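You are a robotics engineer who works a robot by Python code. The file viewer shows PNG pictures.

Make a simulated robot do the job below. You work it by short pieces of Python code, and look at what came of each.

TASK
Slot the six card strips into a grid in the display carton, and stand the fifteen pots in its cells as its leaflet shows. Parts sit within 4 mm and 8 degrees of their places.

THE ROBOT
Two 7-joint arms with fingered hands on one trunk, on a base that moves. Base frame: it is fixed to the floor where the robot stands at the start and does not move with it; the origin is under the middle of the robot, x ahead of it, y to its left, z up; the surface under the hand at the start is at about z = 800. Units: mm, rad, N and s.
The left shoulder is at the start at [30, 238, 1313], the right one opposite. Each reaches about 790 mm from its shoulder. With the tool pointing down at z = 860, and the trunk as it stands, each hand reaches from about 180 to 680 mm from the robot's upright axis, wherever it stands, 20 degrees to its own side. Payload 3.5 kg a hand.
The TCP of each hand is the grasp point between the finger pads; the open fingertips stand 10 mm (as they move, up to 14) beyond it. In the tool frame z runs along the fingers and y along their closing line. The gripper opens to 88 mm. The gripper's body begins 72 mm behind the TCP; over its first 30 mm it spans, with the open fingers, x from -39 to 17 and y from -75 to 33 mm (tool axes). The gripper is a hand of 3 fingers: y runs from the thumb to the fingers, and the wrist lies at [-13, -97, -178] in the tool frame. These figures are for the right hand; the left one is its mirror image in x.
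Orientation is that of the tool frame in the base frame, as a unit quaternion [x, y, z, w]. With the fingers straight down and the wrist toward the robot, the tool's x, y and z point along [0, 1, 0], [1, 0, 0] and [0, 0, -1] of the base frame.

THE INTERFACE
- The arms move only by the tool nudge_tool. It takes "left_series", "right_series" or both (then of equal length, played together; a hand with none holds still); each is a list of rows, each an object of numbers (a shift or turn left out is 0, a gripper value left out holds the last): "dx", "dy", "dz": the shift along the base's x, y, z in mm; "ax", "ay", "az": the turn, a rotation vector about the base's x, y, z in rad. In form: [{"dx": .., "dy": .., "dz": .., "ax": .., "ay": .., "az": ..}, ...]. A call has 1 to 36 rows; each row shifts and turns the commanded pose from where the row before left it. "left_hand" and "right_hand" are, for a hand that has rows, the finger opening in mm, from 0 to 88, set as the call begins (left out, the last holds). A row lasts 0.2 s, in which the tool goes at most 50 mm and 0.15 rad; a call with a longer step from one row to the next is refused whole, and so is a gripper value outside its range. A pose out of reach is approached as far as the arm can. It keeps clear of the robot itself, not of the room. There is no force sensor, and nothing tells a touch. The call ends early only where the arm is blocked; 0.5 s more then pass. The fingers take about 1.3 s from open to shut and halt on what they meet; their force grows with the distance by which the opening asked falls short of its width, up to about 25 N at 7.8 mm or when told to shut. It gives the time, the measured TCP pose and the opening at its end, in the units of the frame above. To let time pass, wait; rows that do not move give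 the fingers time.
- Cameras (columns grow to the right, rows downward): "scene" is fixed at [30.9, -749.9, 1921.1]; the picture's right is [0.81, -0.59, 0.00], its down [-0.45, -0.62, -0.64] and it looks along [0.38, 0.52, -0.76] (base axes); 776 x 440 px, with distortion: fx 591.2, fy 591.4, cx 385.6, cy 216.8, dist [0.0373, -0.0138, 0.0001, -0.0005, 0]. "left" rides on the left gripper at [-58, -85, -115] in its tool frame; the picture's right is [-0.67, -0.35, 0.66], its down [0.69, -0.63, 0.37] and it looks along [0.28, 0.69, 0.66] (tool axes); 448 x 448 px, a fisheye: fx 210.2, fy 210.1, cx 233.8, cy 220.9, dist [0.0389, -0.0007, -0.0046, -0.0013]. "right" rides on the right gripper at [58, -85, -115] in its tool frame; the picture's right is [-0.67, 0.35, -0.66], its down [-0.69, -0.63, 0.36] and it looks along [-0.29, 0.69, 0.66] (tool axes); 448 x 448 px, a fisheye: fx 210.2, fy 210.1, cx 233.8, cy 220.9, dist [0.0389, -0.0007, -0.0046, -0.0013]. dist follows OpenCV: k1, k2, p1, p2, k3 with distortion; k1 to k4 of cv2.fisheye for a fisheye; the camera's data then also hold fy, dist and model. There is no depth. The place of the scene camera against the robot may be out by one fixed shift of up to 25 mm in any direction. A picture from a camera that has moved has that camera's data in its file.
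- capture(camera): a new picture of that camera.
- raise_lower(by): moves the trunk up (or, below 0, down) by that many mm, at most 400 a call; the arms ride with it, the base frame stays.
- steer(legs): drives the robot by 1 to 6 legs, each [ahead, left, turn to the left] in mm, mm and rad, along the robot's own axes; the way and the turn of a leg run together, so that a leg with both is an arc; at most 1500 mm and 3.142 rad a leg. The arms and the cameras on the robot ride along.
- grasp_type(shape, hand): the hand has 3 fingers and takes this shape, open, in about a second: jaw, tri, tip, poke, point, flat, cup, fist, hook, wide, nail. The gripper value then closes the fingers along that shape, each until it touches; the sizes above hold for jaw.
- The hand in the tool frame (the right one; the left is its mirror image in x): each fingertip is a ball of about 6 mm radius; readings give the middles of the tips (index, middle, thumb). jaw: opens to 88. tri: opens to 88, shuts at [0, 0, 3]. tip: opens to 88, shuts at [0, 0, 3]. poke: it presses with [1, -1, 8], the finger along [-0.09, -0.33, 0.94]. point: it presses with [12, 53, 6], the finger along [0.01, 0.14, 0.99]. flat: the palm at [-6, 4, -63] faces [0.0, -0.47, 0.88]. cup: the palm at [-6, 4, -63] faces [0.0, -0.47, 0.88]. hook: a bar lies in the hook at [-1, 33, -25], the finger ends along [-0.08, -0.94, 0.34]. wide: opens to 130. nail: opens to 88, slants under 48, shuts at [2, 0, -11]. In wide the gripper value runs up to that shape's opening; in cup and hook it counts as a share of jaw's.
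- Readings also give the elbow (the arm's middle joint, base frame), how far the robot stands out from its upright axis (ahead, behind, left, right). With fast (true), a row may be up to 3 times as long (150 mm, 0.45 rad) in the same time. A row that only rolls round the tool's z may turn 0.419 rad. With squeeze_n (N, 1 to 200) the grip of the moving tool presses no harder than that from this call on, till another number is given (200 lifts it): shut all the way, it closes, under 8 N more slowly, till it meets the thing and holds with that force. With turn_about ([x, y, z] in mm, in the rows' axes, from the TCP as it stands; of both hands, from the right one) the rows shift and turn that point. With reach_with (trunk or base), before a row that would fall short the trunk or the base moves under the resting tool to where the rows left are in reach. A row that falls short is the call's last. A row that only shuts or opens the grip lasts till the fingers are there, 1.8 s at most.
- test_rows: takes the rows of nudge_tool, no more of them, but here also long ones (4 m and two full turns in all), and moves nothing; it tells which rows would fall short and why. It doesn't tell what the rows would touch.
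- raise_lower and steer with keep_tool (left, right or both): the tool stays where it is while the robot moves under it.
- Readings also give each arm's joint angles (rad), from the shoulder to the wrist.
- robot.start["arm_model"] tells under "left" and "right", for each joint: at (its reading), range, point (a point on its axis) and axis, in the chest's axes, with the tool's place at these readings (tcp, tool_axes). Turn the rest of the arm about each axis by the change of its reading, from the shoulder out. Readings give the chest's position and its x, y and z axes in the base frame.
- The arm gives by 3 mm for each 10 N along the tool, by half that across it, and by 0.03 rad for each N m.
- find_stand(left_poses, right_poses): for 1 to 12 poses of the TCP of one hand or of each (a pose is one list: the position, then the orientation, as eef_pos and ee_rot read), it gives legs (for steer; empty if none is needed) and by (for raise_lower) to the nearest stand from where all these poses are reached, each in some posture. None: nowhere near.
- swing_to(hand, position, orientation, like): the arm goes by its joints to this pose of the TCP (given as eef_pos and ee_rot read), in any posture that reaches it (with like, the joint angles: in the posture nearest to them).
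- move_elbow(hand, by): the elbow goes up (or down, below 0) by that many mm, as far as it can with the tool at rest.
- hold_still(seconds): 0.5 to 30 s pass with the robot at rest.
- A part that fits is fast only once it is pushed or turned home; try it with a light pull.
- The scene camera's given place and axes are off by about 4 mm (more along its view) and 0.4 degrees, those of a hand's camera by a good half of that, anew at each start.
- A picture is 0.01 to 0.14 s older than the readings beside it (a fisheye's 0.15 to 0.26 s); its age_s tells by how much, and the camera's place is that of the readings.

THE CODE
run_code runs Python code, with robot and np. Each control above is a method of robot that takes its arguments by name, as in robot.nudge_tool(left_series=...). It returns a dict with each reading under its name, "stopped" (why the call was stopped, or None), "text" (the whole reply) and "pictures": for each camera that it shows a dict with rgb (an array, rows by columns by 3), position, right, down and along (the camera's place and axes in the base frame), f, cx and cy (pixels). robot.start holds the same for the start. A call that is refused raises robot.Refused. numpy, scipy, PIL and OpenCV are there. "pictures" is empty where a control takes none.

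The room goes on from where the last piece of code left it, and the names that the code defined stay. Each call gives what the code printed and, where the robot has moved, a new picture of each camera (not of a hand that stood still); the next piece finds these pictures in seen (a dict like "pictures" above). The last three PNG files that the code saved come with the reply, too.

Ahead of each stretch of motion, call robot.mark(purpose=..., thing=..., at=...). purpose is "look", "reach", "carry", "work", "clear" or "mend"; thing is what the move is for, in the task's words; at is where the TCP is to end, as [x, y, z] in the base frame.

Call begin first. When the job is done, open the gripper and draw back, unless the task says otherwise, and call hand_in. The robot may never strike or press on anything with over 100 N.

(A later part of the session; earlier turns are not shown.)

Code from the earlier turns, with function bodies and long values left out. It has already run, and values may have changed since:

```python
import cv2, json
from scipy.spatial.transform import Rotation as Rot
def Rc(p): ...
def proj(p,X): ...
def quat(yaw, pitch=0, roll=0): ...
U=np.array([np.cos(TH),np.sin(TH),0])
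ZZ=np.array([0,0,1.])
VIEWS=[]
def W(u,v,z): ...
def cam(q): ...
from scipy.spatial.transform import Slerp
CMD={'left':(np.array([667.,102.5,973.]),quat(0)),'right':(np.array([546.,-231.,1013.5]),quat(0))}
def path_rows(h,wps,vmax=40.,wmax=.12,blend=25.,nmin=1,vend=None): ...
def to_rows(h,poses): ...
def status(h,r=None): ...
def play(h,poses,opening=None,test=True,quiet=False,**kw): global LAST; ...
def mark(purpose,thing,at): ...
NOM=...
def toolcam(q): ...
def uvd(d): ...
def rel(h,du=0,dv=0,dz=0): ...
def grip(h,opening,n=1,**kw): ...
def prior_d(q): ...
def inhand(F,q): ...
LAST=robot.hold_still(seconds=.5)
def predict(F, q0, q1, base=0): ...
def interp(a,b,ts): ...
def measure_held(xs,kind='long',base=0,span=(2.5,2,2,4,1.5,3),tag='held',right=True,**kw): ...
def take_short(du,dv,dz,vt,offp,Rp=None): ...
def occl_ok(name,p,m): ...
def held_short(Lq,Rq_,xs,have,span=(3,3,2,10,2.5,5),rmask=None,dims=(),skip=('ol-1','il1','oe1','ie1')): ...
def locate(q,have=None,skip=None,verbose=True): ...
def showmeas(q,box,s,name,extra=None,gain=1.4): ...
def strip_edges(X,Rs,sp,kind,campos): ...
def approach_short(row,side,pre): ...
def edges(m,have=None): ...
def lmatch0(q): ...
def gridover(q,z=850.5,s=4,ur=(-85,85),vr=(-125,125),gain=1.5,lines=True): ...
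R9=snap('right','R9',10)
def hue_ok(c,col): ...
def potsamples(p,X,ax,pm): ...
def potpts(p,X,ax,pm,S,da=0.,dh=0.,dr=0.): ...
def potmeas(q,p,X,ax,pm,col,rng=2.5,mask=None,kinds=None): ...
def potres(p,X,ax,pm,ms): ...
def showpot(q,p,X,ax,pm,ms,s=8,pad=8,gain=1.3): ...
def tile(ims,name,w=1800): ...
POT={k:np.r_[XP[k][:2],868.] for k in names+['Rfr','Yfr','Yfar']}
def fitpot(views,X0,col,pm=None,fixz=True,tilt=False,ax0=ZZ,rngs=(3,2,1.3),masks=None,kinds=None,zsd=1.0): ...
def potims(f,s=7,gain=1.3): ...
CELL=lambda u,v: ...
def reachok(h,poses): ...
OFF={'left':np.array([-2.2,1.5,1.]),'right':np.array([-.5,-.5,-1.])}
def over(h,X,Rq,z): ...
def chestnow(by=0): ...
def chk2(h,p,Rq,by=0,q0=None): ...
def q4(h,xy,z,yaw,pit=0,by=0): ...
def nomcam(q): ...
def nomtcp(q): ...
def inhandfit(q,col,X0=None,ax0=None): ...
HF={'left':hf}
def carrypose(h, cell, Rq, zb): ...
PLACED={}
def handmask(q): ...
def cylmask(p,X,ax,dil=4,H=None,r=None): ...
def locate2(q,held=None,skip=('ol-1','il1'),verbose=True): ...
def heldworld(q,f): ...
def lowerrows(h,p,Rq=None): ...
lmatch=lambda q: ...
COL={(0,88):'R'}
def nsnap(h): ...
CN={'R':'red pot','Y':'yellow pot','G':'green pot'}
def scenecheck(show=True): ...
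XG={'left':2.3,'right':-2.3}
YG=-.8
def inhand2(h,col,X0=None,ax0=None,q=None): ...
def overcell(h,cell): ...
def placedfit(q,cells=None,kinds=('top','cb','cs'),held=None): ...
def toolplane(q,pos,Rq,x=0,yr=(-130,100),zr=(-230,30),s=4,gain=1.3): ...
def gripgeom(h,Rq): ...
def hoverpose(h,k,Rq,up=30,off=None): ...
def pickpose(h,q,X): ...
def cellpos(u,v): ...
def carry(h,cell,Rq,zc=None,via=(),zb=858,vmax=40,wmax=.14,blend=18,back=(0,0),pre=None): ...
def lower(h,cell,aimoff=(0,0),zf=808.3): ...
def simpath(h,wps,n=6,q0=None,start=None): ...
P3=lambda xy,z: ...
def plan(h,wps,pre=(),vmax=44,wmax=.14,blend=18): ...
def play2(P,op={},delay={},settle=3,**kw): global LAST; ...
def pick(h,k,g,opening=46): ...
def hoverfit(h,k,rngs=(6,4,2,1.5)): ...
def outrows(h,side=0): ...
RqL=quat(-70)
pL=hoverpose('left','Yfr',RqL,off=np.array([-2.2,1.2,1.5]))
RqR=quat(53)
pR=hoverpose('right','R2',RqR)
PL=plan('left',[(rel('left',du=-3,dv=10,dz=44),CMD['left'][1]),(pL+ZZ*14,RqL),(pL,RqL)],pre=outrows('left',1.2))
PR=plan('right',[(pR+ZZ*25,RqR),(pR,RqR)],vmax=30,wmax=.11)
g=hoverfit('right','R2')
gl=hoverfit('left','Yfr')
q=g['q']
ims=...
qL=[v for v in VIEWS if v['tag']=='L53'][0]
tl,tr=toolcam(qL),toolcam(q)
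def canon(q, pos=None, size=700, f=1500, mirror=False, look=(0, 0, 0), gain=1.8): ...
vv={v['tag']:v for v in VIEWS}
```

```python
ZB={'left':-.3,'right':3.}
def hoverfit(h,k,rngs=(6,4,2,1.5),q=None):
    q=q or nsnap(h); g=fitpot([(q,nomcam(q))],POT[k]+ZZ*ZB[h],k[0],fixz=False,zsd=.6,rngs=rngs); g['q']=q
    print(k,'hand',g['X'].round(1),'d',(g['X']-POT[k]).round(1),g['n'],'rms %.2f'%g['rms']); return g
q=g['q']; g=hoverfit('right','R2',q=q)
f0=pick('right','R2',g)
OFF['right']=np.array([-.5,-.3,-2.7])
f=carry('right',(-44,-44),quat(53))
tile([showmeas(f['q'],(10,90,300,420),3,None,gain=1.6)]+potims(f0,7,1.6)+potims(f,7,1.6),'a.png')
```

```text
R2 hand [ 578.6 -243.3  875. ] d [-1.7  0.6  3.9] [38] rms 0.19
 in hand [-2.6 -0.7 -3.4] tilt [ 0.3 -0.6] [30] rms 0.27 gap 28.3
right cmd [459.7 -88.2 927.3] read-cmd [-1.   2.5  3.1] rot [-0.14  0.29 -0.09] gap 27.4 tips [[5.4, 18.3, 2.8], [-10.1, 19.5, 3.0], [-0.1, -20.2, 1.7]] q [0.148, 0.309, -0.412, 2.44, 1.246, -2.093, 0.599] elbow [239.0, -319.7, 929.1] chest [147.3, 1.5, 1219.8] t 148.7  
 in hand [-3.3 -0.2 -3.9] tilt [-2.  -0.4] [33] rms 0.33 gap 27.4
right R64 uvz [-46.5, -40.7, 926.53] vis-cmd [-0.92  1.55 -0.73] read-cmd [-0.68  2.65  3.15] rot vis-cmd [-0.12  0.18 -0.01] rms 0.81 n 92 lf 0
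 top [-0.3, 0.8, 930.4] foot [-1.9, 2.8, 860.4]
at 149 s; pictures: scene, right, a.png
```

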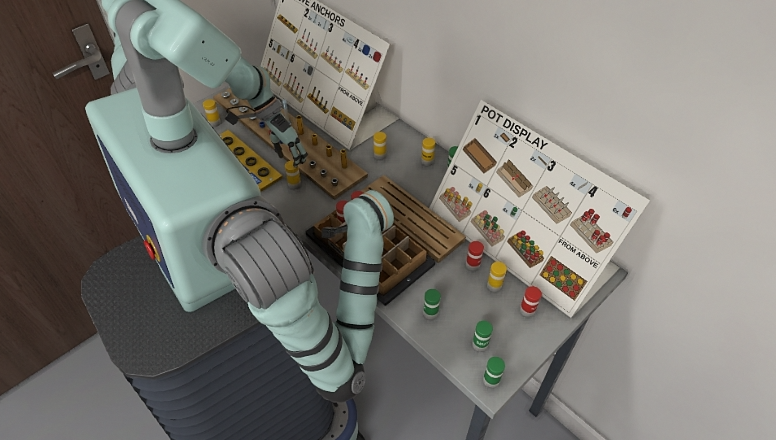

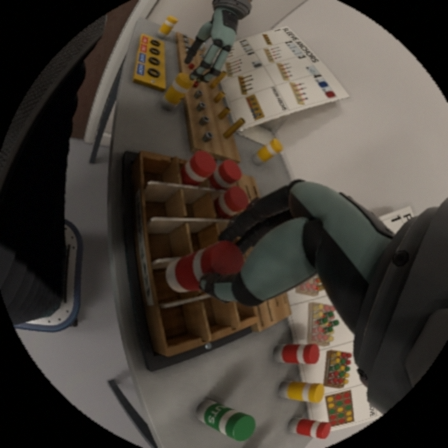

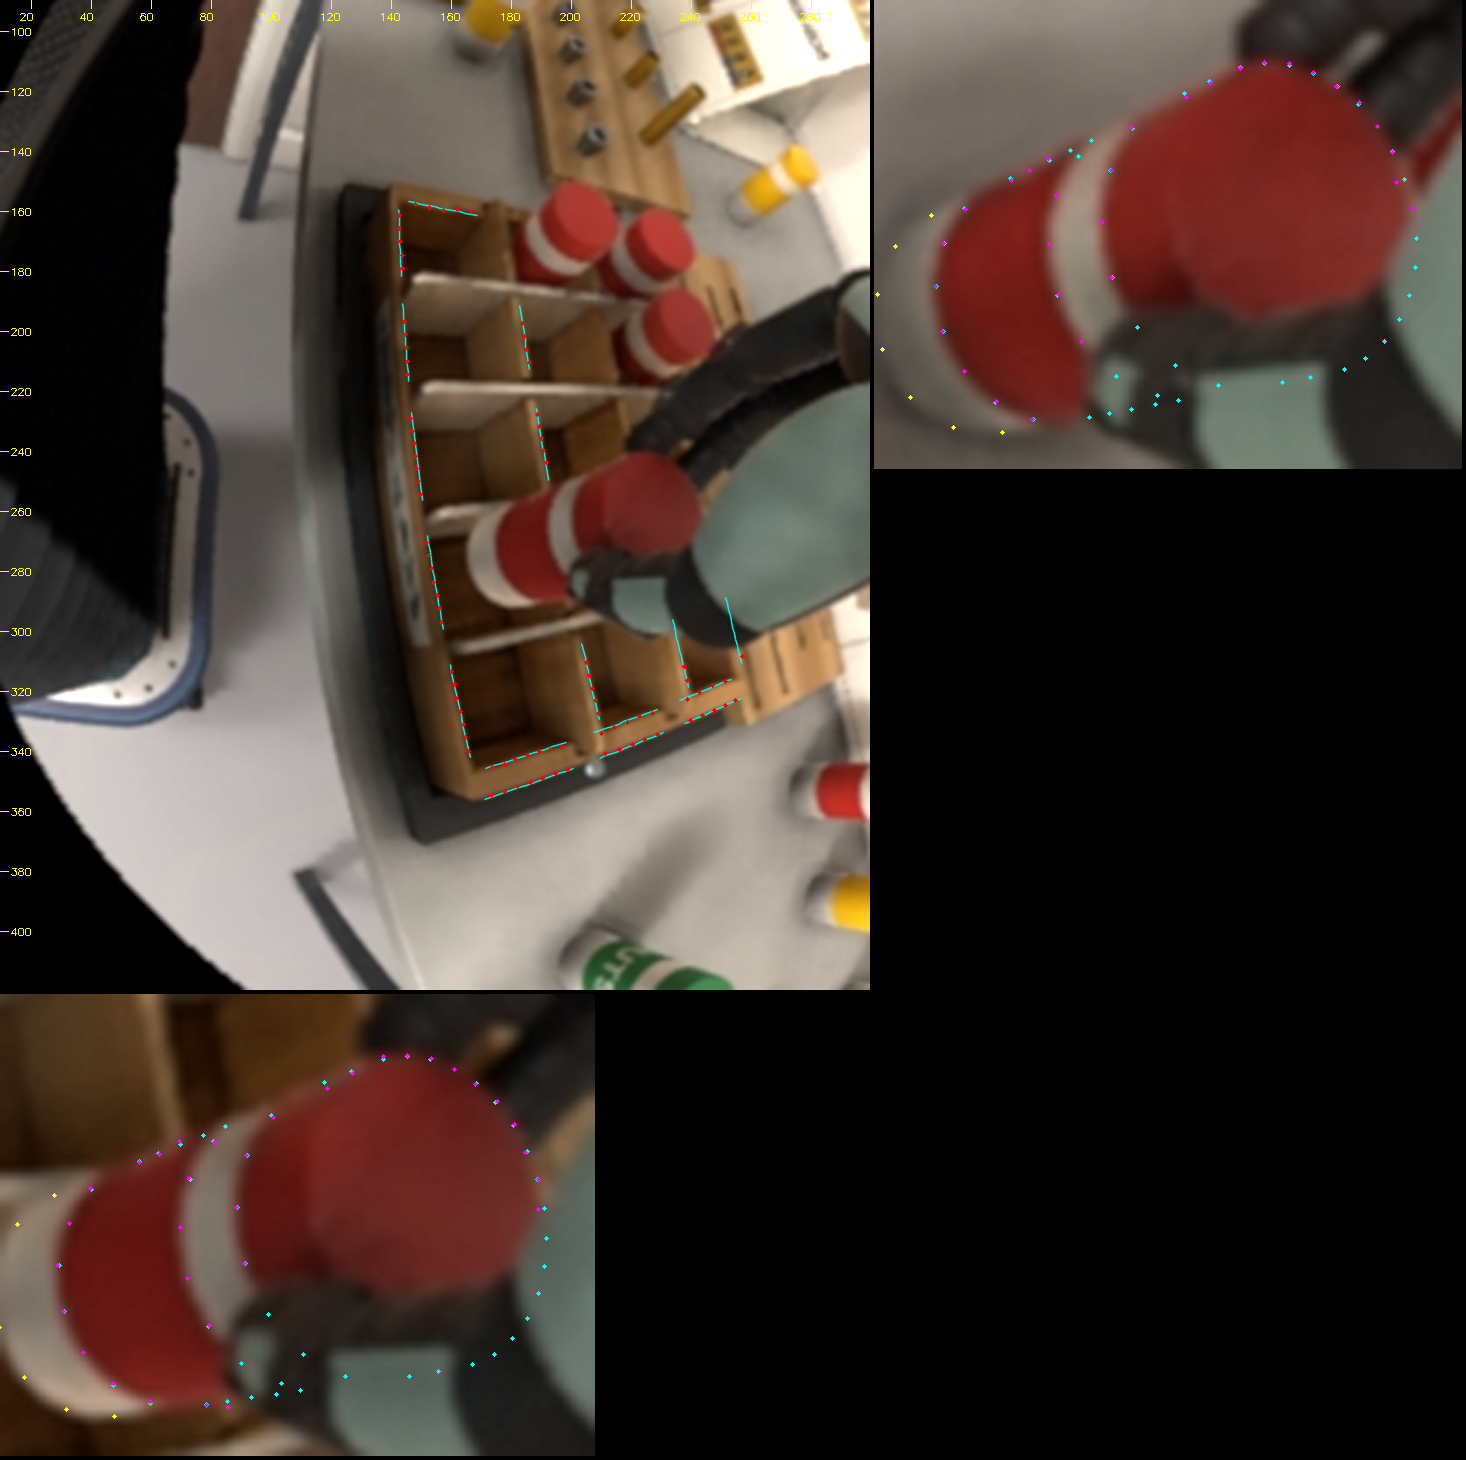

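```python
BIAS={'left':np.zeros(3),'right':np.array([-.2,-.6,-3.2])}; ZB['right']=0
def prior_d(q):
    if 'p0' not in q:
        Rt=Rot.from_quat(q['quat']).as_matrix(); t=q['tcp'] if 'cmd' not in q else (q['tcp']+q['cmd'][0])/2
        q['p0']=np.r_[.7*Rc(q)@(t+Rt@(NOM[q['cam']][0])-q['position'])+Rc(q)@BIAS[q['cam']],0,0,0]
    return q['p0']
def gripgeom(h,Rq):
    ax=Rq.inv().apply(ZZ); d={'left':8,'right':9.3}[h]+21*abs(ax[1])*.45+7*abs(ax[0]); G=np.array([XG[h],YG,3.])
    return G+ax*d,ax
f=overcell('right',(-44,-44))
f=lower('right',(-44,-44))
tile([showmeas(f['q'],(10,90,300,420),3,None,gain=1.8)]+potims(f,7,1.8),'a.png')
```

```text
in hand [-3.3 -0.2 -3.8] tilt [-2.  -0.4] [32] rms 0.34 gap 27.4
right R65 uvz [-46.42, -40.83, 926.2] vis-cmd [-0.85  1.42 -1.05] read-cmd [-0.68  2.65  3.15] rot vis-cmd [-0.09  0.12 -0.01] rms 0.76 n 93 lf 0
 top [-0.2, 0.7, 930.0] foot [-1.7, 2.8, 860.1]
 tilt 2.1 shift [  1.1  -2.4 -51.7] read-cmd z 3.1 -> 2.8
 in hand [-3.5  0.6 -2.8] tilt [-1.3 -1.1] [20] rms 0.25 gap 26.2
right R66 uvz [-46.04, -43.6, 874.83] vis-cmd [-0.9   0.15 -0.61] read-cmd [-1.62  1.91  2.77] rot vis-cmd [ 0.01 -0.07  0.13] rms 0.98 n 95 lf 0
 top [0.8, -1.6, 877.7] foot [1.9, -1.2, 807.8]
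at 150 s; pictures: scene, right, a.png
```

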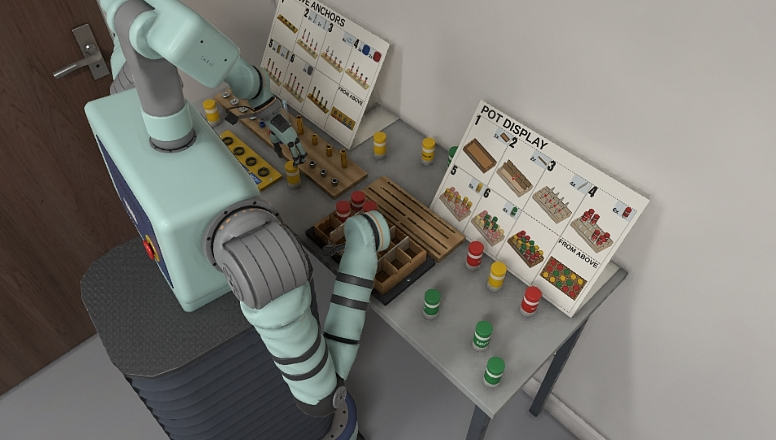

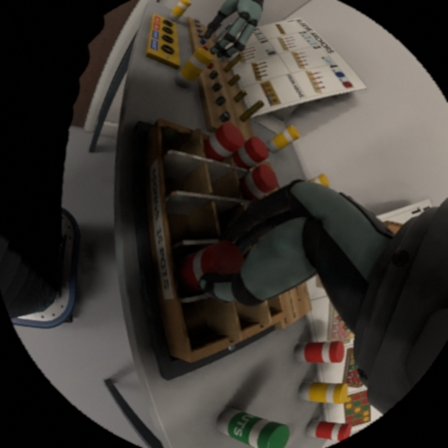

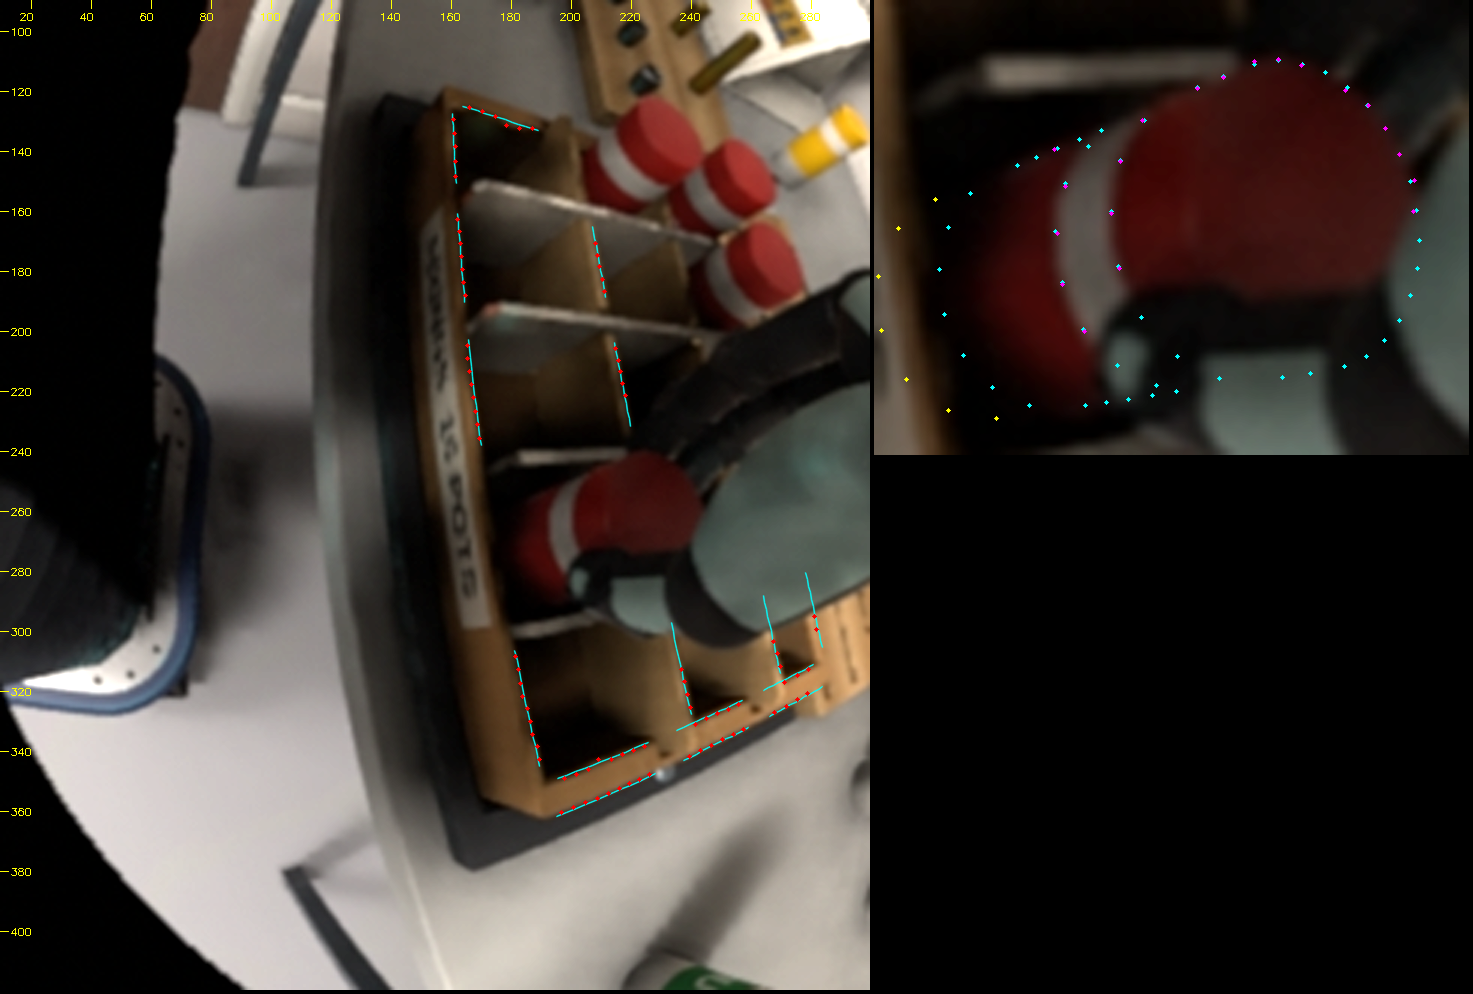

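```python
def tonext(h,k,Rq,opening=37,side=0,off=None,via=(),zc=None,vmax=44,wmax=.14,short=0):
    p=hoverpose(h,k,Rq,off=off)-U*short; p0,R0_=CMD[h]; zc=zc or max(p[2]+14,p0[2]+42)
    d=(p-p0)[:2]; d=d/np.linalg.norm(d)*8
    mark('reach',CN[k[0]],p-ZZ*30+U*short)
    ps=plan(h,[(np.r_[p0[:2]+d,zc],R0_)]+[(np.r_[v[0],v[2] if len(v)>2 else zc],v[1]) for v in via]+[(np.r_[p[:2]-d,p[2]+14],Rq),(p,Rq)],pre=outrows(h,side),vmax=vmax,wmax=wmax)
    play(h,ps+[ps[-1]]*3,opening); return hoverfit(h,k)
OFF['right']=np.array([-.8,.3,-1.5])
g=tonext('right','R1',quat(53),opening=44)
f0=pick('right','R1',g,opening=None)
f=carry('right',(0,-88),quat(53))
placedfit(f['q'],held=f)
tile([showmeas(f['q'],(10,90,300,420),3,None,gain=1.6)]+potims(g,6,1.6)+potims(f,7,1.6),'a.png')
```

```text
right cmd [ 663.7 -217.9  896.2] read-cmd [0.2 1.4 0.6] rot [-0.25 -0.04 -0.2 ] gap 42.5 tips [[4.8, 27.8, 3.8], [-9.3, 27.8, 3.2], [0.0, -29.0, 2.5]] q [0.492, 0.417, -0.037, 1.627, 1.429, -1.799, -0.072] elbow [344.7, -345.9, 978.8] chest [147.1, 0.6, 1219.9] t 154.4  
R1 hand [ 663.7 -218.4  868.9] d [-0.5  1.2 -2.2] [38] rms 0.29
 in hand [-1.3  0.2 -9.1] tilt [0.1 0.3] [29] rms 0.19 gap 25.8
right cmd [ 511.  -126.5  920.4] read-cmd [-0.2  0.7  1.1] rot [-0.25 -0.04 -0.2 ] gap 25.2 tips [[4.4, 19.0, 2.4], [-10.5, 19.4, 2.7], [0.3, -20.1, 2.6]] q [0.209, 0.386, -0.267, 2.285, 1.34, -1.974, 0.431] elbow [258.9, -342.5, 943.9] chest [146.6, 0.8, 1219.6] t 159.4  
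 in hand [-1.4  0.  -8.1] tilt [-0.   0.9] [32] rms 0.26 gap 25.2
right R69 uvz [-0.47, -87.61, 917.84] vis-cmd [-0.28 -0.32 -2.53] read-cmd [-0.06  0.72  1.14] rot vis-cmd [-0.08 -0.    0.  ] rms 0.86 n 99 lf 0
 top [0.6, -0.6, 925.9] foot [-0.2, -1.4, 855.9]
(0, 88) R [0.0, -0.8] [28] 0.25; (44, 44) R [-0.7, -0.1] [24] 0.29; (44, 88) R [0.9, -3.0] [23] 0.32; (-44, -44) R [0.3, -2.6] [28] 0.23;
at 159 s; pictures: scene, right, a.png
```

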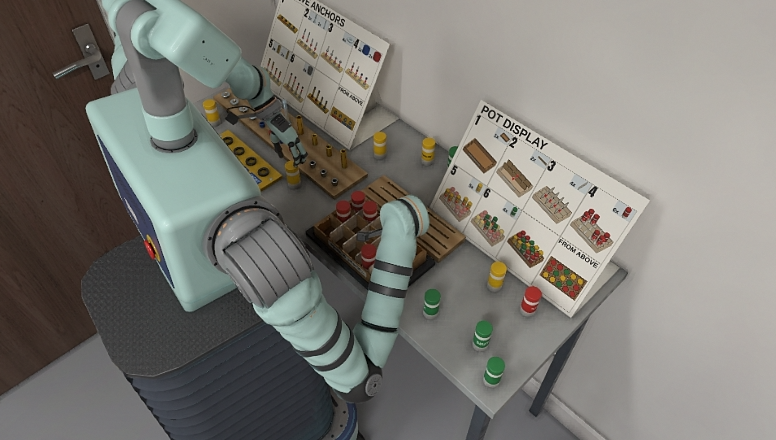

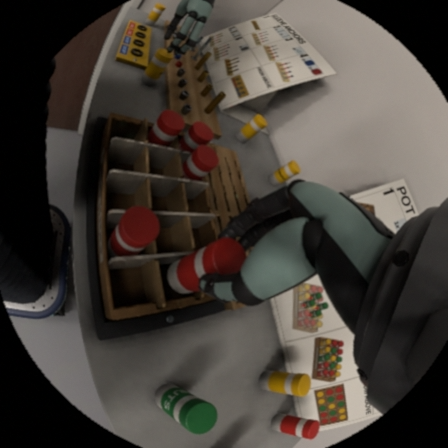

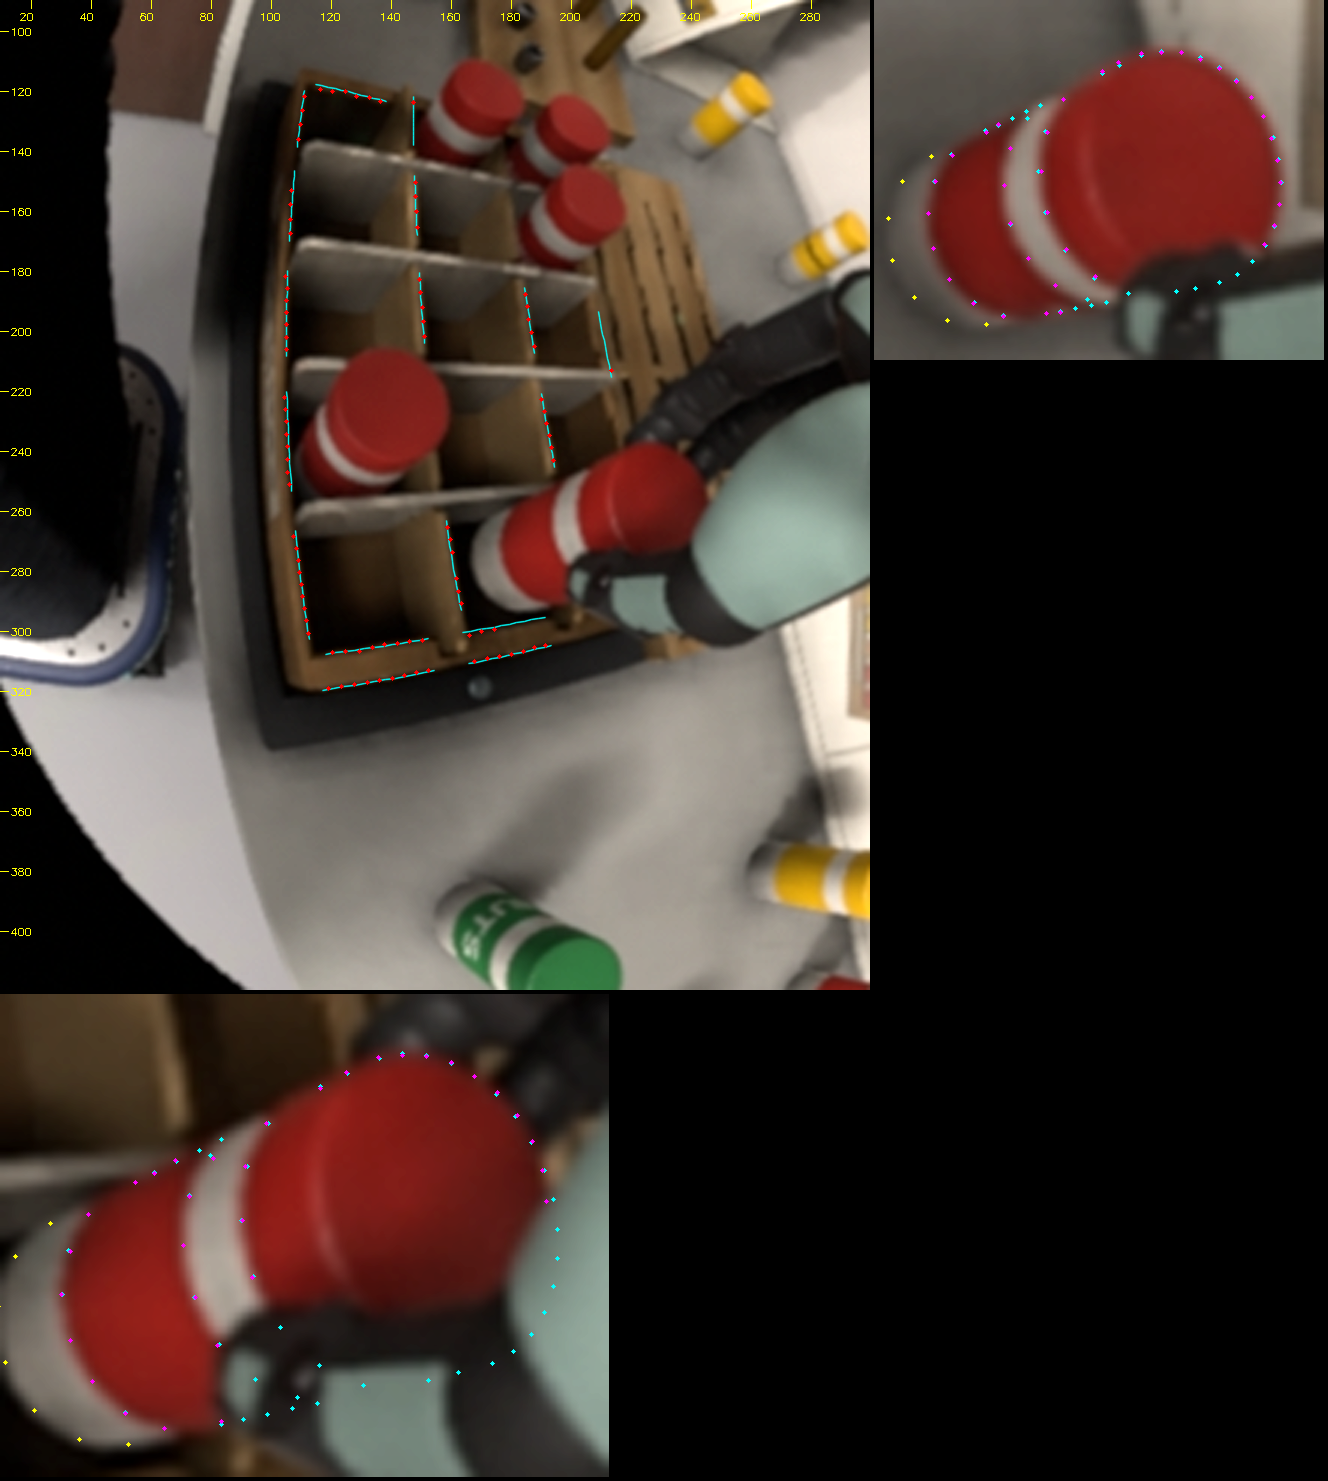

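```python
f=lower('right',(0,-88),aimoff=(0,.3),zf=808.0)
tile([showmeas(f['q'],(10,70,300,420),3,None,gain=1.8)]+potims(f,7,1.8),'a.png')
```

```text
tilt 0.9 shift [ -0.1   1.4 -47.9] read-cmd z 1.1 -> 1.7
 in hand [-1.5 -0.2 -8.5] tilt [ 0.1 -0.4] [22] rms 0.15 gap 25.0
right R70 uvz [-1.35, -86.91, 871.11] vis-cmd [-1.07 -1.   -1.36] read-cmd [-1.48  0.05  1.73] rot vis-cmd [ 0.19 -0.02  0.25] rms 1.06 n 98 lf 0
 top [-0.5, -0.1, 879.6] foot [0.0, 0.4, 809.6]
at 161 s; pictures: scene, right, a.png
```

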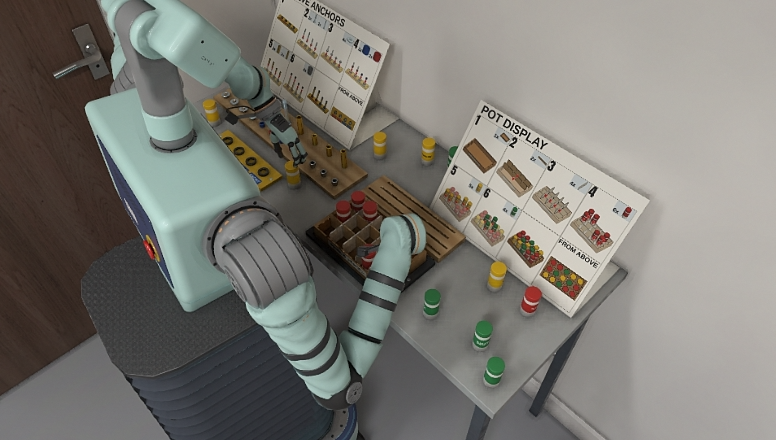

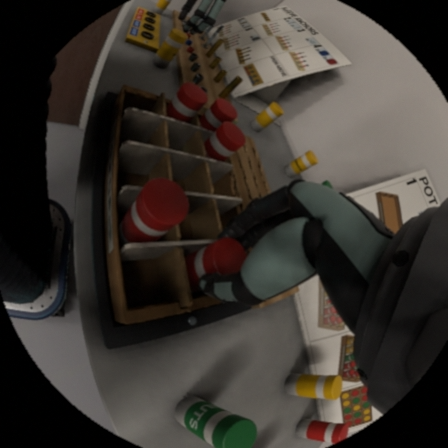

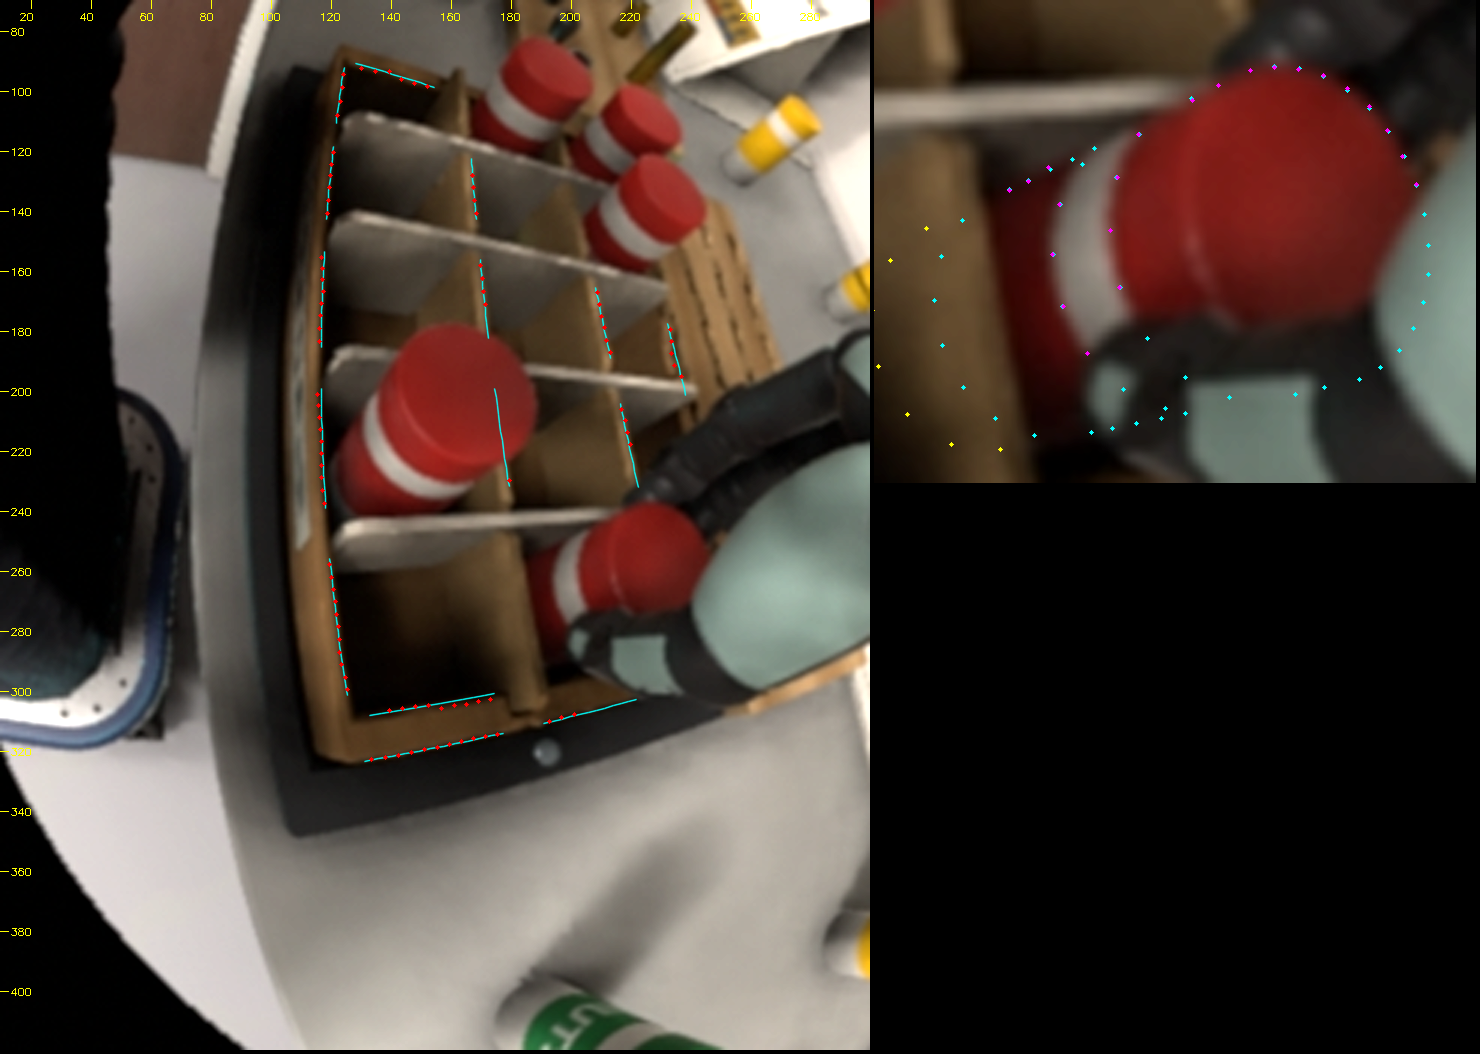

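```python
def gripgeom(h,Rq):
    ax=Rq.inv().apply(ZZ); d={'left':8,'right':8.3}[h]+21*abs(ax[1])*.45+7*abs(ax[0]); G=np.array([XG[h],YG,3.])
    return G+ax*d,ax
def zover(h,Rq,zb=887):
    return carrypose(h,(0,0),Rq,zb)[2]
g=tonext('right','R3',quat(45),opening=44)
f0=pick('right','R3',g,opening=None)
f=carry('right',(-44,-88),quat(53),zc=zover('right',quat(53),885),zb=862,blend=16)
placedfit(f['q'],held=f)
tile([showmeas(f['q'],(10,90,300,420),3,None,gain=1.6)]+potims(g,6,1.6)+potims(f,7,1.6),'a.png')
```

```text
right cmd [ 681.4 -377.3  897.2] read-cmd [-0.3  0.1  1.5] rot [-0.17  0.19 -0.03] gap 42.1 tips [[5.7, 26.4, 4.4], [-10.0, 28.5, 2.9], [0.0, -29.5, 2.9]] q [0.506, 0.602, 0.195, 1.346, 1.562, -1.798, -0.309] elbow [343.5, -400.5, 1009.6] chest [147.7, 1.3, 1220.2] t 165.5  
R3 hand [ 681.5 -375.5  868.7] d [-0.2  3.6 -2.4] [40] rms 0.33
 in hand [-3.4  0.4 -9.7] tilt [-1.7  2.7] [28] rms 0.25 gap 27.6
right cmd [ 469.3 -131.   923.7] read-cmd [-2.2  0.6  0.2] rot [-0.22  0.07 -0.09] gap 26.0 tips [[5.4, 18.0, 2.5], [-9.7, 19.2, 3.5], [-0.4, -20.0, 3.1]] q [0.106, 0.445, -0.295, 2.431, 1.332, -1.969, 0.483] elbow [228.6, -360.6, 943.8] chest [146.9, 1.1, 1220.8] t 171.4  
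 in hand [-3.9  0.8 -9.1] tilt [-1.4  2.7] [29] rms 0.26 gap 26.0
right R73 uvz [-43.7, -86.71, 919.56] vis-cmd [-1.6  -0.75 -4.15] read-cmd [-2.07  0.93  0.18] rot vis-cmd [-0.38  0.15  0.21] rms 0.89 n 58 lf 0
 top [3.6, -0.8, 928.7] foot [-0.1, -2.4, 858.8]
(0, 88) R [-0.6, -0.7] [28] 0.36; (44, 44) R [-1.3, -0.1] [25] 0.43; (44, 88) R [0.2, -3.0] [24] 0.44; (-44, -44) R [0.4, -2.3] [28] 0.19; (0, -88) R [-0.3, 0.0] [0] 0.00;
at 171 s; pictures: scene, right, a.png
```

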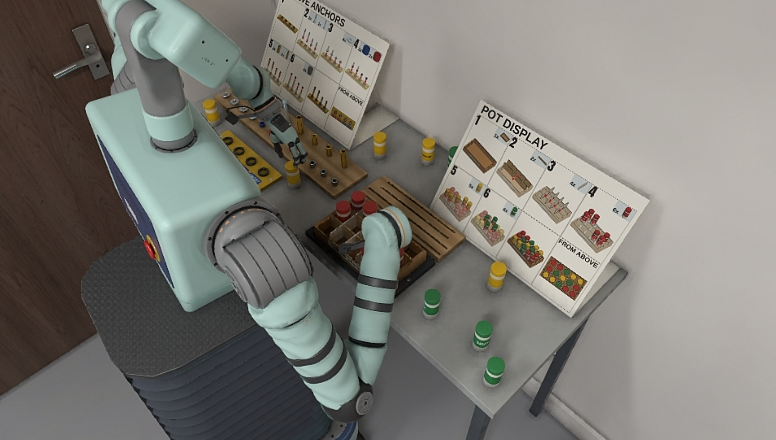

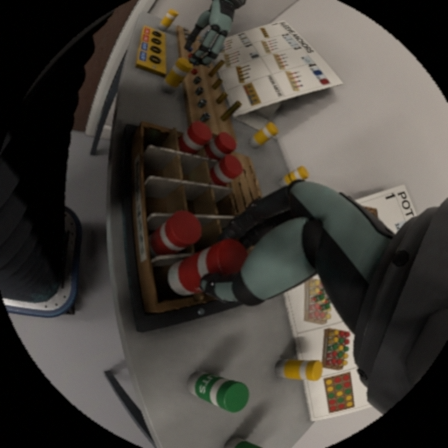

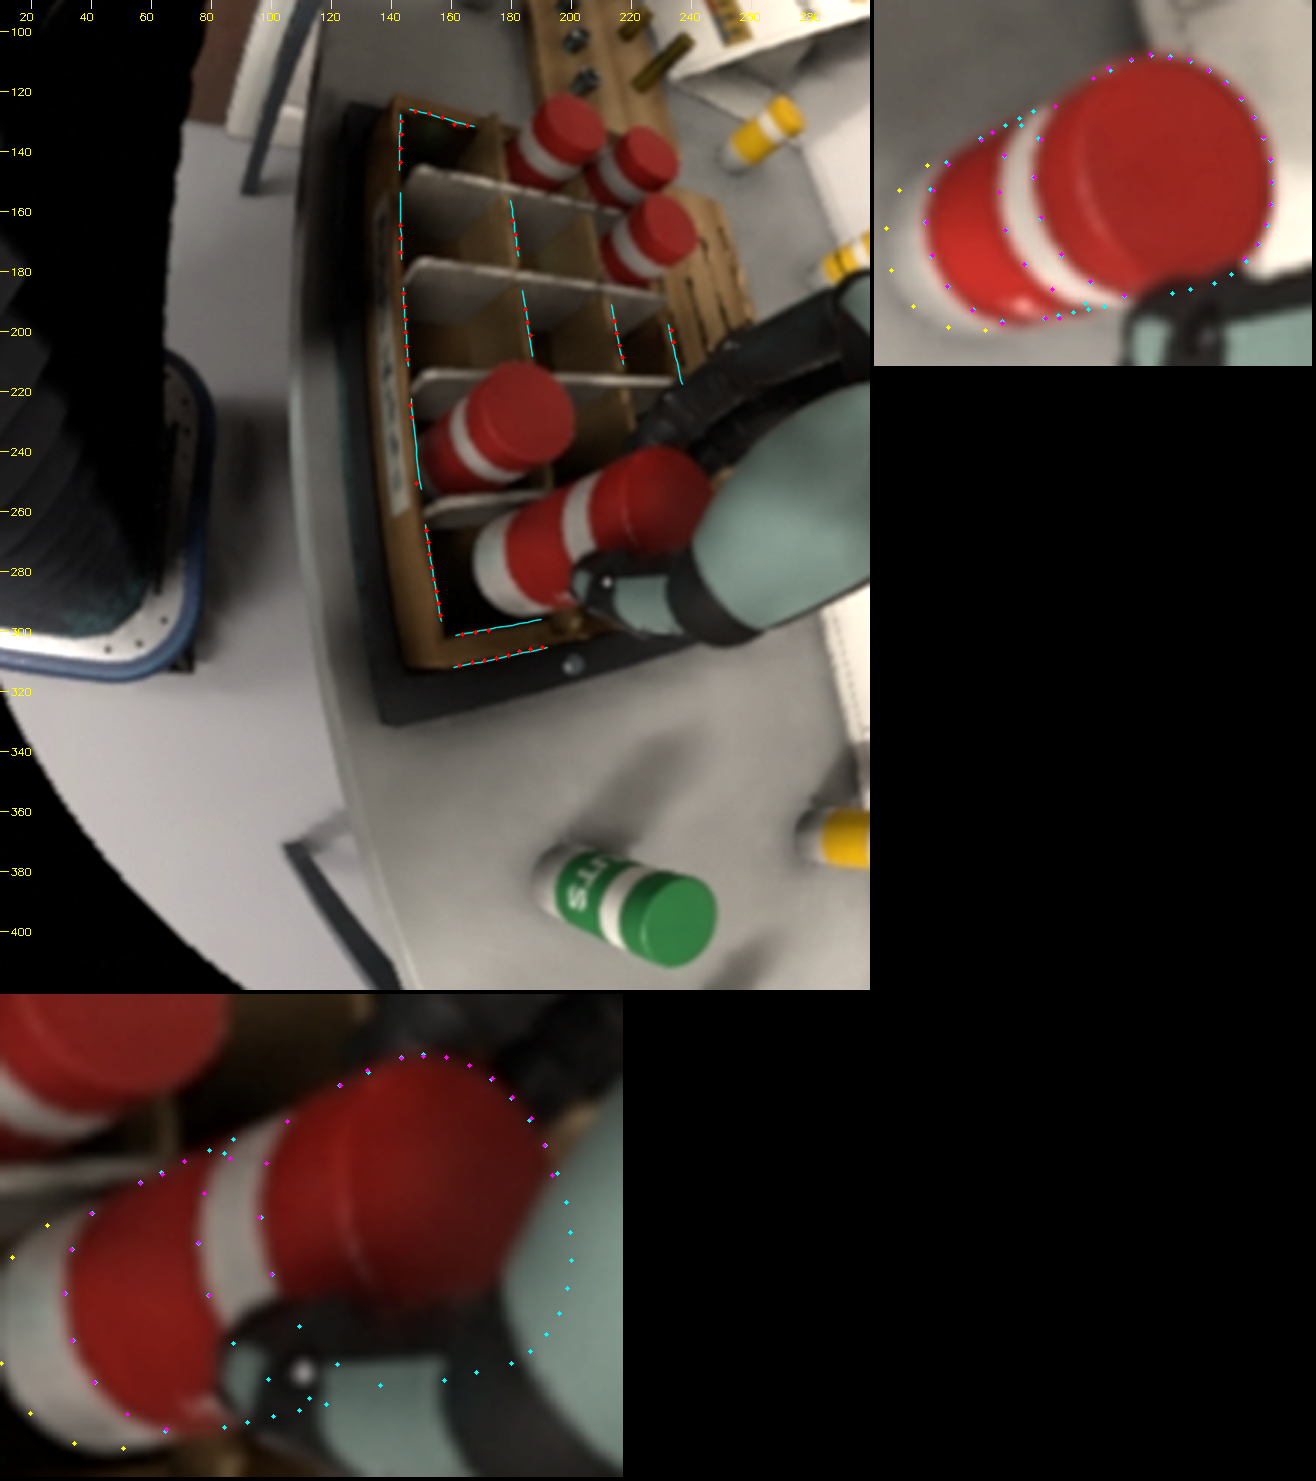

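```python
def hoverfit(h,k,rngs=(6,4,2,1.5),q=None):
    q=q or nsnap(h); g=fitpot([(q,nomcam(q))],POT[k]+ZZ*ZB[h],k[0],fixz=False,zsd=.2,rngs=rngs); g['q']=q
    print(k,'hand',g['X'].round(1),'d',(g['X']-POT[k]).round(1),g['n'],'rms %.2f'%g['rms']); return g
def fingerclear(h,pos,Rq,opening=36,skip=None):
    s=1 if h=='left' else -1; y=opening/2+6; best=[]
    for x,yy,sl in((-5*s,y,.35),(9.5*s,y,.5),(0,-y-1,-.3)):
        zs=np.arange(3,-20,-2.); P=pos+Rq.apply(np.c_[np.full(len(zs),x),yy+(3-zs)*sl,zs]); m=99
        for c,X in PLACED.items():
            if c==skip: continue
            dr=np.linalg.norm((P-X)[:,:2],axis=1)-16.3; dz=np.maximum(P[:,2]-878.7,0); m=min(m,(np.hypot(np.maximum(dr,0),dz)+np.minimum(dr,0)*(dz==0)-6).min())
        best.append(m)
    return np.array(best)
def lower(h,cell,aimoff=(0,0),zf=808.3,dyaws=range(-10,11,2)):
    f=HF[h]; q=f['q']; X,ax=heldworld(q,f); pos,Rv=q['vis']; rvv=np.cross(ax,ZZ); tilt=np.degrees(np.linalg.norm(rvv))
    dT=Rot.from_rotvec(rvv*(.85 if tilt>1.3 else 0)); mid=X-ax*42
    want=W(*(np.array(cell)+[0,.5*cell[0]/44]+aimoff),zf+28)
    assert np.linalg.norm((want-mid)[:2])<6 and tilt<7
    def sc(a):
        dR=Rot.from_euler('z',np.radians(a))*dT; return fingerclear(h,want+dR.apply(pos-mid),dR*Rv)
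    a=max(dyaws,key=lambda a:min(sc(a).min(),3.5)-.02*abs(a)); dR=Rot.from_euler('z',np.radians(a))*dT
    p=CMD[h][0]+(want+dR.apply(pos-mid)-pos); Rq=dR*CMD[h][1]; r0=(q['tcp']-CMD[h][0])[2]
    mark('carry',CN[f['col']],p)
    ps=lowerrows(h,p,Rq)
    if (Rq*CMD[h][1].inv()).magnitude()>.15:
        sl=Slerp([0,1],Rot.concatenate([CMD[h][1],Rq])); p0=CMD[h][0]
        ps=[(np.r_[p0[:2]+(p-p0)[:2]*a_,p0[2]+(p-p0)[2]*b],sl(c)) for a_,b,c in((.7,.06,.4),(1,.24,.8),(1,.55,1),(1,.84,1),(1,.96,1),(1,1,1))]
    play(h,ps+[(p,Rq)]*2,quiet=True)
    print(' tilt %.1f dyaw %d clear'%(tilt,a),sc(a).round(1),'shift',uvd(want-mid).round(1),'read-cmd z %.1f -> %.1f'%(r0,LAST[h+'_eef_pos'][2]-p[2]))
    g=overcell(h,cell); PLACED[cell]=W(*(g['top'][:2]*.7+g['foot'][:2]*.3),878.7); COL[cell]=g['col']; return g
PLACED[(-44,-44)]=W(-43.5,-46.1,878.7); PLACED[(44,88)]=W(45.3,86.3,878.7)
for c in PLACED: PLACED[c][2]=878.7
f=lower('right',(-44,-88),aimoff=(-.2,.3),zf=808.0)
placedfit(f['q'],held=f)
tile([showmeas(f['q'],(10,70,300,420),3,None,gain=1.8)]+potims(f,7,1.8),'a.png')
```

```text
tilt 3.3 dyaw -4 clear [ 0.2  1.  37.7] shift [ -1.6   1.5 -50.8] read-cmd z 0.2 -> 0.7
 in hand [ -3.4  -0.1 -10.6] tilt [2.  4.5] [18] rms 0.20 gap 26.0
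right R74 uvz [-46.66, -85.27, 870.96] vis-cmd [-1.68 -0.41 -1.96] read-cmd [-1.17  1.52  0.68] rot vis-cmd [-0.06  0.67  0.28] rms 1.04 n 52 lf 0
 top [-0.9, -0.1, 881.6] foot [-0.9, -4.5, 811.7]
(0, 88) R [-0.3, 0.0] [28] 0.44; (44, 44) R [-0.6, 0.7] [25] 0.33; (44, 88) R [0.4, -2.1] [22] 0.27; (-44, -44) R [0.6, 0.0] [19] 0.28; (0, -88) R [-0.3, 0.0] [0] 0.00; (-44, -88) R [-0.9, -1.4] [0] 0.00;
at 173 s; pictures: scene, right, a.png
```

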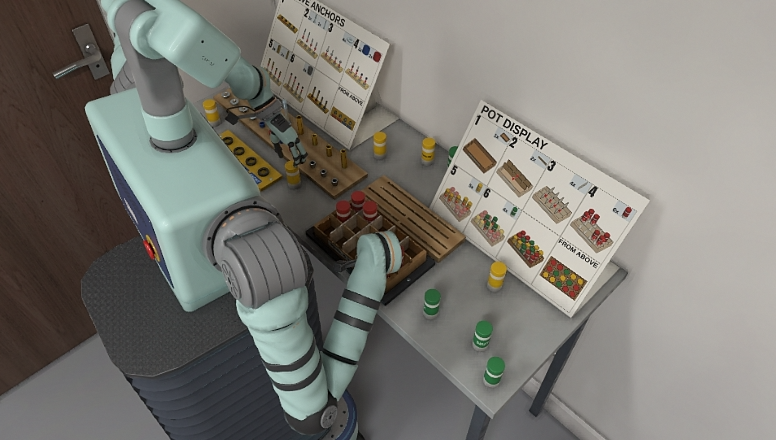

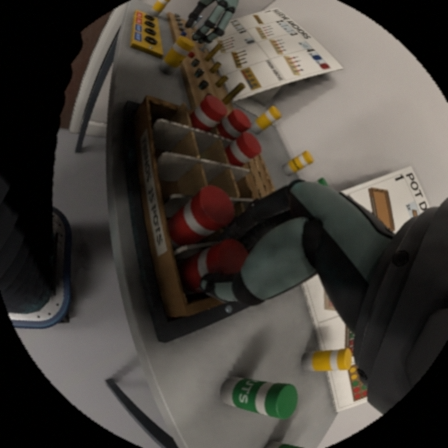

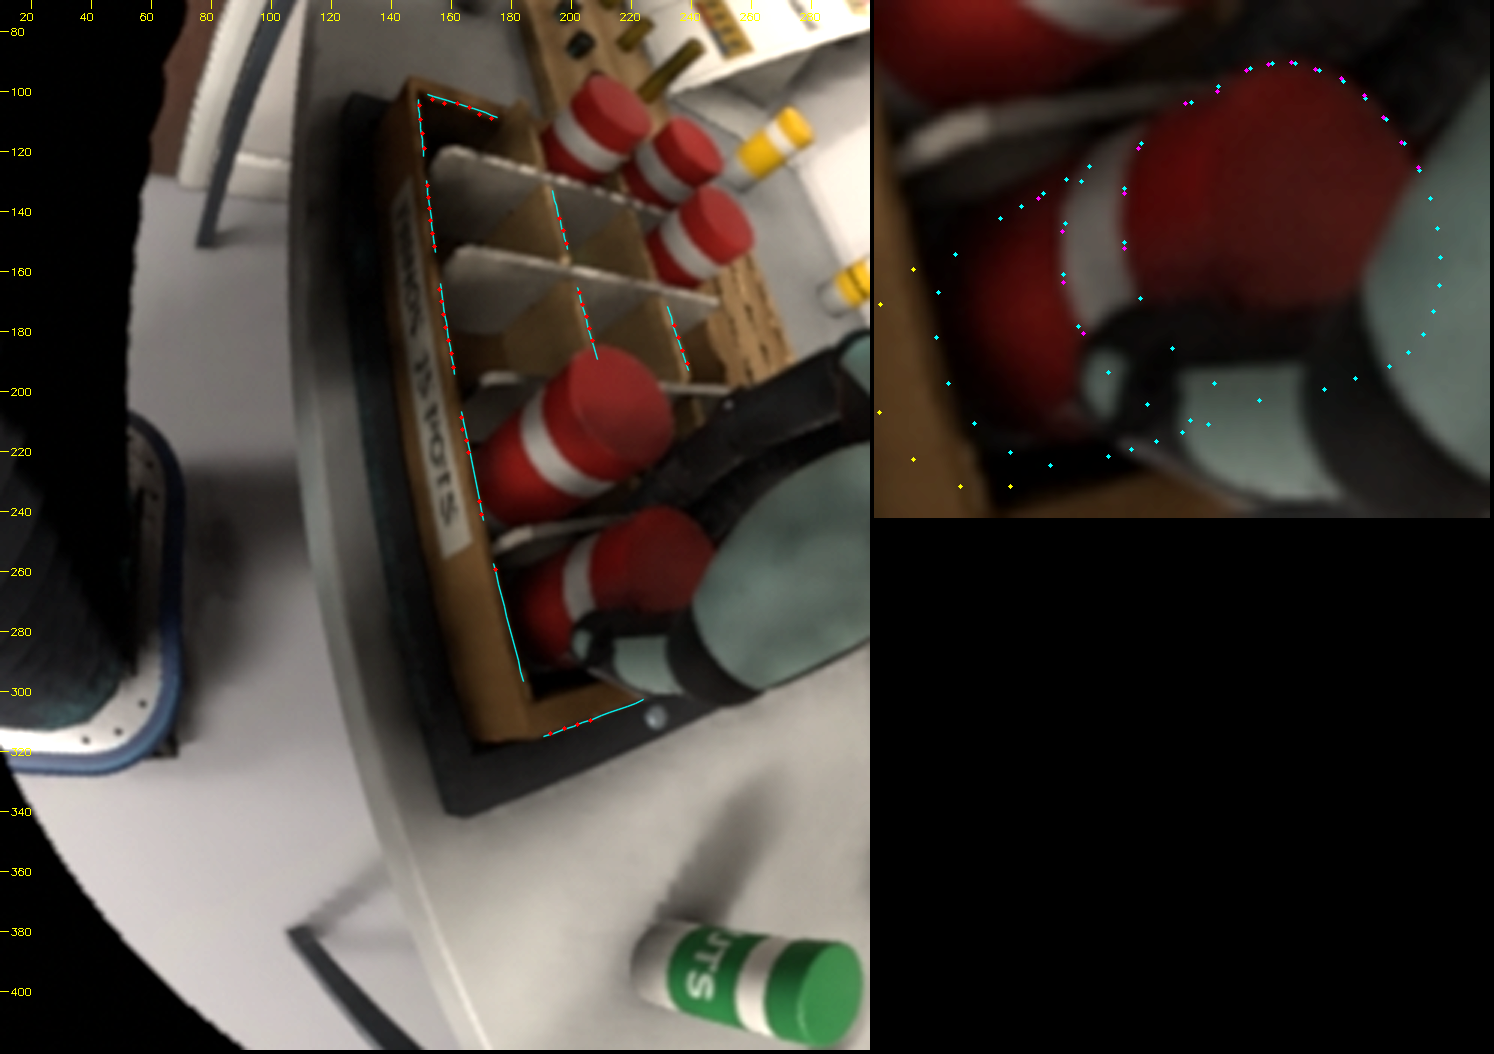

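```python
PLACED[(-44,-88)]=W(-44.5,-88.5,878.7); PLACED[(-44,-44)]=W(-43.5,-45,878.7)
g=tonext('right','Y1',quat(50),opening=36)
q,ims=scenecheck()
f0=pick('right','Y1',g,opening=45)
f=carry('right',(44,-88),quat(50))
placedfit(f['q'],held=f)
tile([showmeas(f['q'],(10,90,300,420),3,None,gain=1.6)]+potims(g,6,1.6)+potims(f,7,1.6)+ims,'a.png')
```

```text
right cmd [ 665.5 -288.6  897.2] read-cmd [0.3 1.6 1.2] rot [-0.22  0.08 -0.13] gap 34.9 tips [[5.0, 23.6, 3.1], [-8.2, 23.9, 3.3], [0.2, -24.8, 3.8]] q [0.464, 0.55, 0.024, 1.557, 1.531, -1.756, -0.159] elbow [336.7, -386.8, 996.0] chest [147.2, -0.4, 1220.3] t 177.1  
Y1 hand [ 664.9 -288.5  870.4] d [-1.   1.9 -0.7] [38] rms 0.32
(0, 88) R [1.9 1.8] [27] 0.17; (44, 44) R [2.2 1.1] [27] 0.23; (44, 88) R [ 3.5 -0. ] [25] 0.25; (-44, -44) R [3.2 0.5] [27] 0.24; (0, -88) R [1.3 0.8] [26] 0.19; (-44, -88) R [1.6 1.7] [26] 0.25; 
 in hand [-2.3  0.6 -6. ] tilt [0.1 1. ] [31] rms 0.15 gap 27.6
right cmd [ 554.  -118.8  923.5] read-cmd [-2.5  0.4  1.4] rot [-0.28  0.23 -0.13] gap 27.6 tips [[6.0, 19.3, 3.5], [-9.5, 20.7, 3.3], [0.1, -19.9, 2.5]] q [0.333, 0.407, -0.304, 2.157, 1.304, -1.904, 0.466] elbow [300.0, -344.9, 958.4] chest [146.3, 1.2, 1219.8] t 182.1  
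 in hand [-2.6  0.9 -5.9] tilt [-0.3  0.7] [31] rms 0.21 gap 27.6
right R77 uvz [39.97, -85.03, 923.3] vis-cmd [-3.58  0.63 -0.2 ] read-cmd [-2.46  0.75  1.4 ] rot vis-cmd [-0.39 -0.14  0.05] rms 1.37 n 108 lf 0
 top [-1.6, 1.7, 929.2] foot [-2.4, 0.9, 859.2]
(0, 88) R [0.4, 1.8] [28] 0.18; (44, 44) R [0.5, 2.0] [23] 0.15; (44, 88) R [1.9, 0.3] [25] 0.19; (-44, -44) R [1.3, 0.3] [25] 0.34; (0, -88) R [-0.3, 0.5] [21] 0.37; (-44, -88) R [-0.7, 1.2] [16] 0.41;
at 182 s; pictures: scene, right, a.png
```

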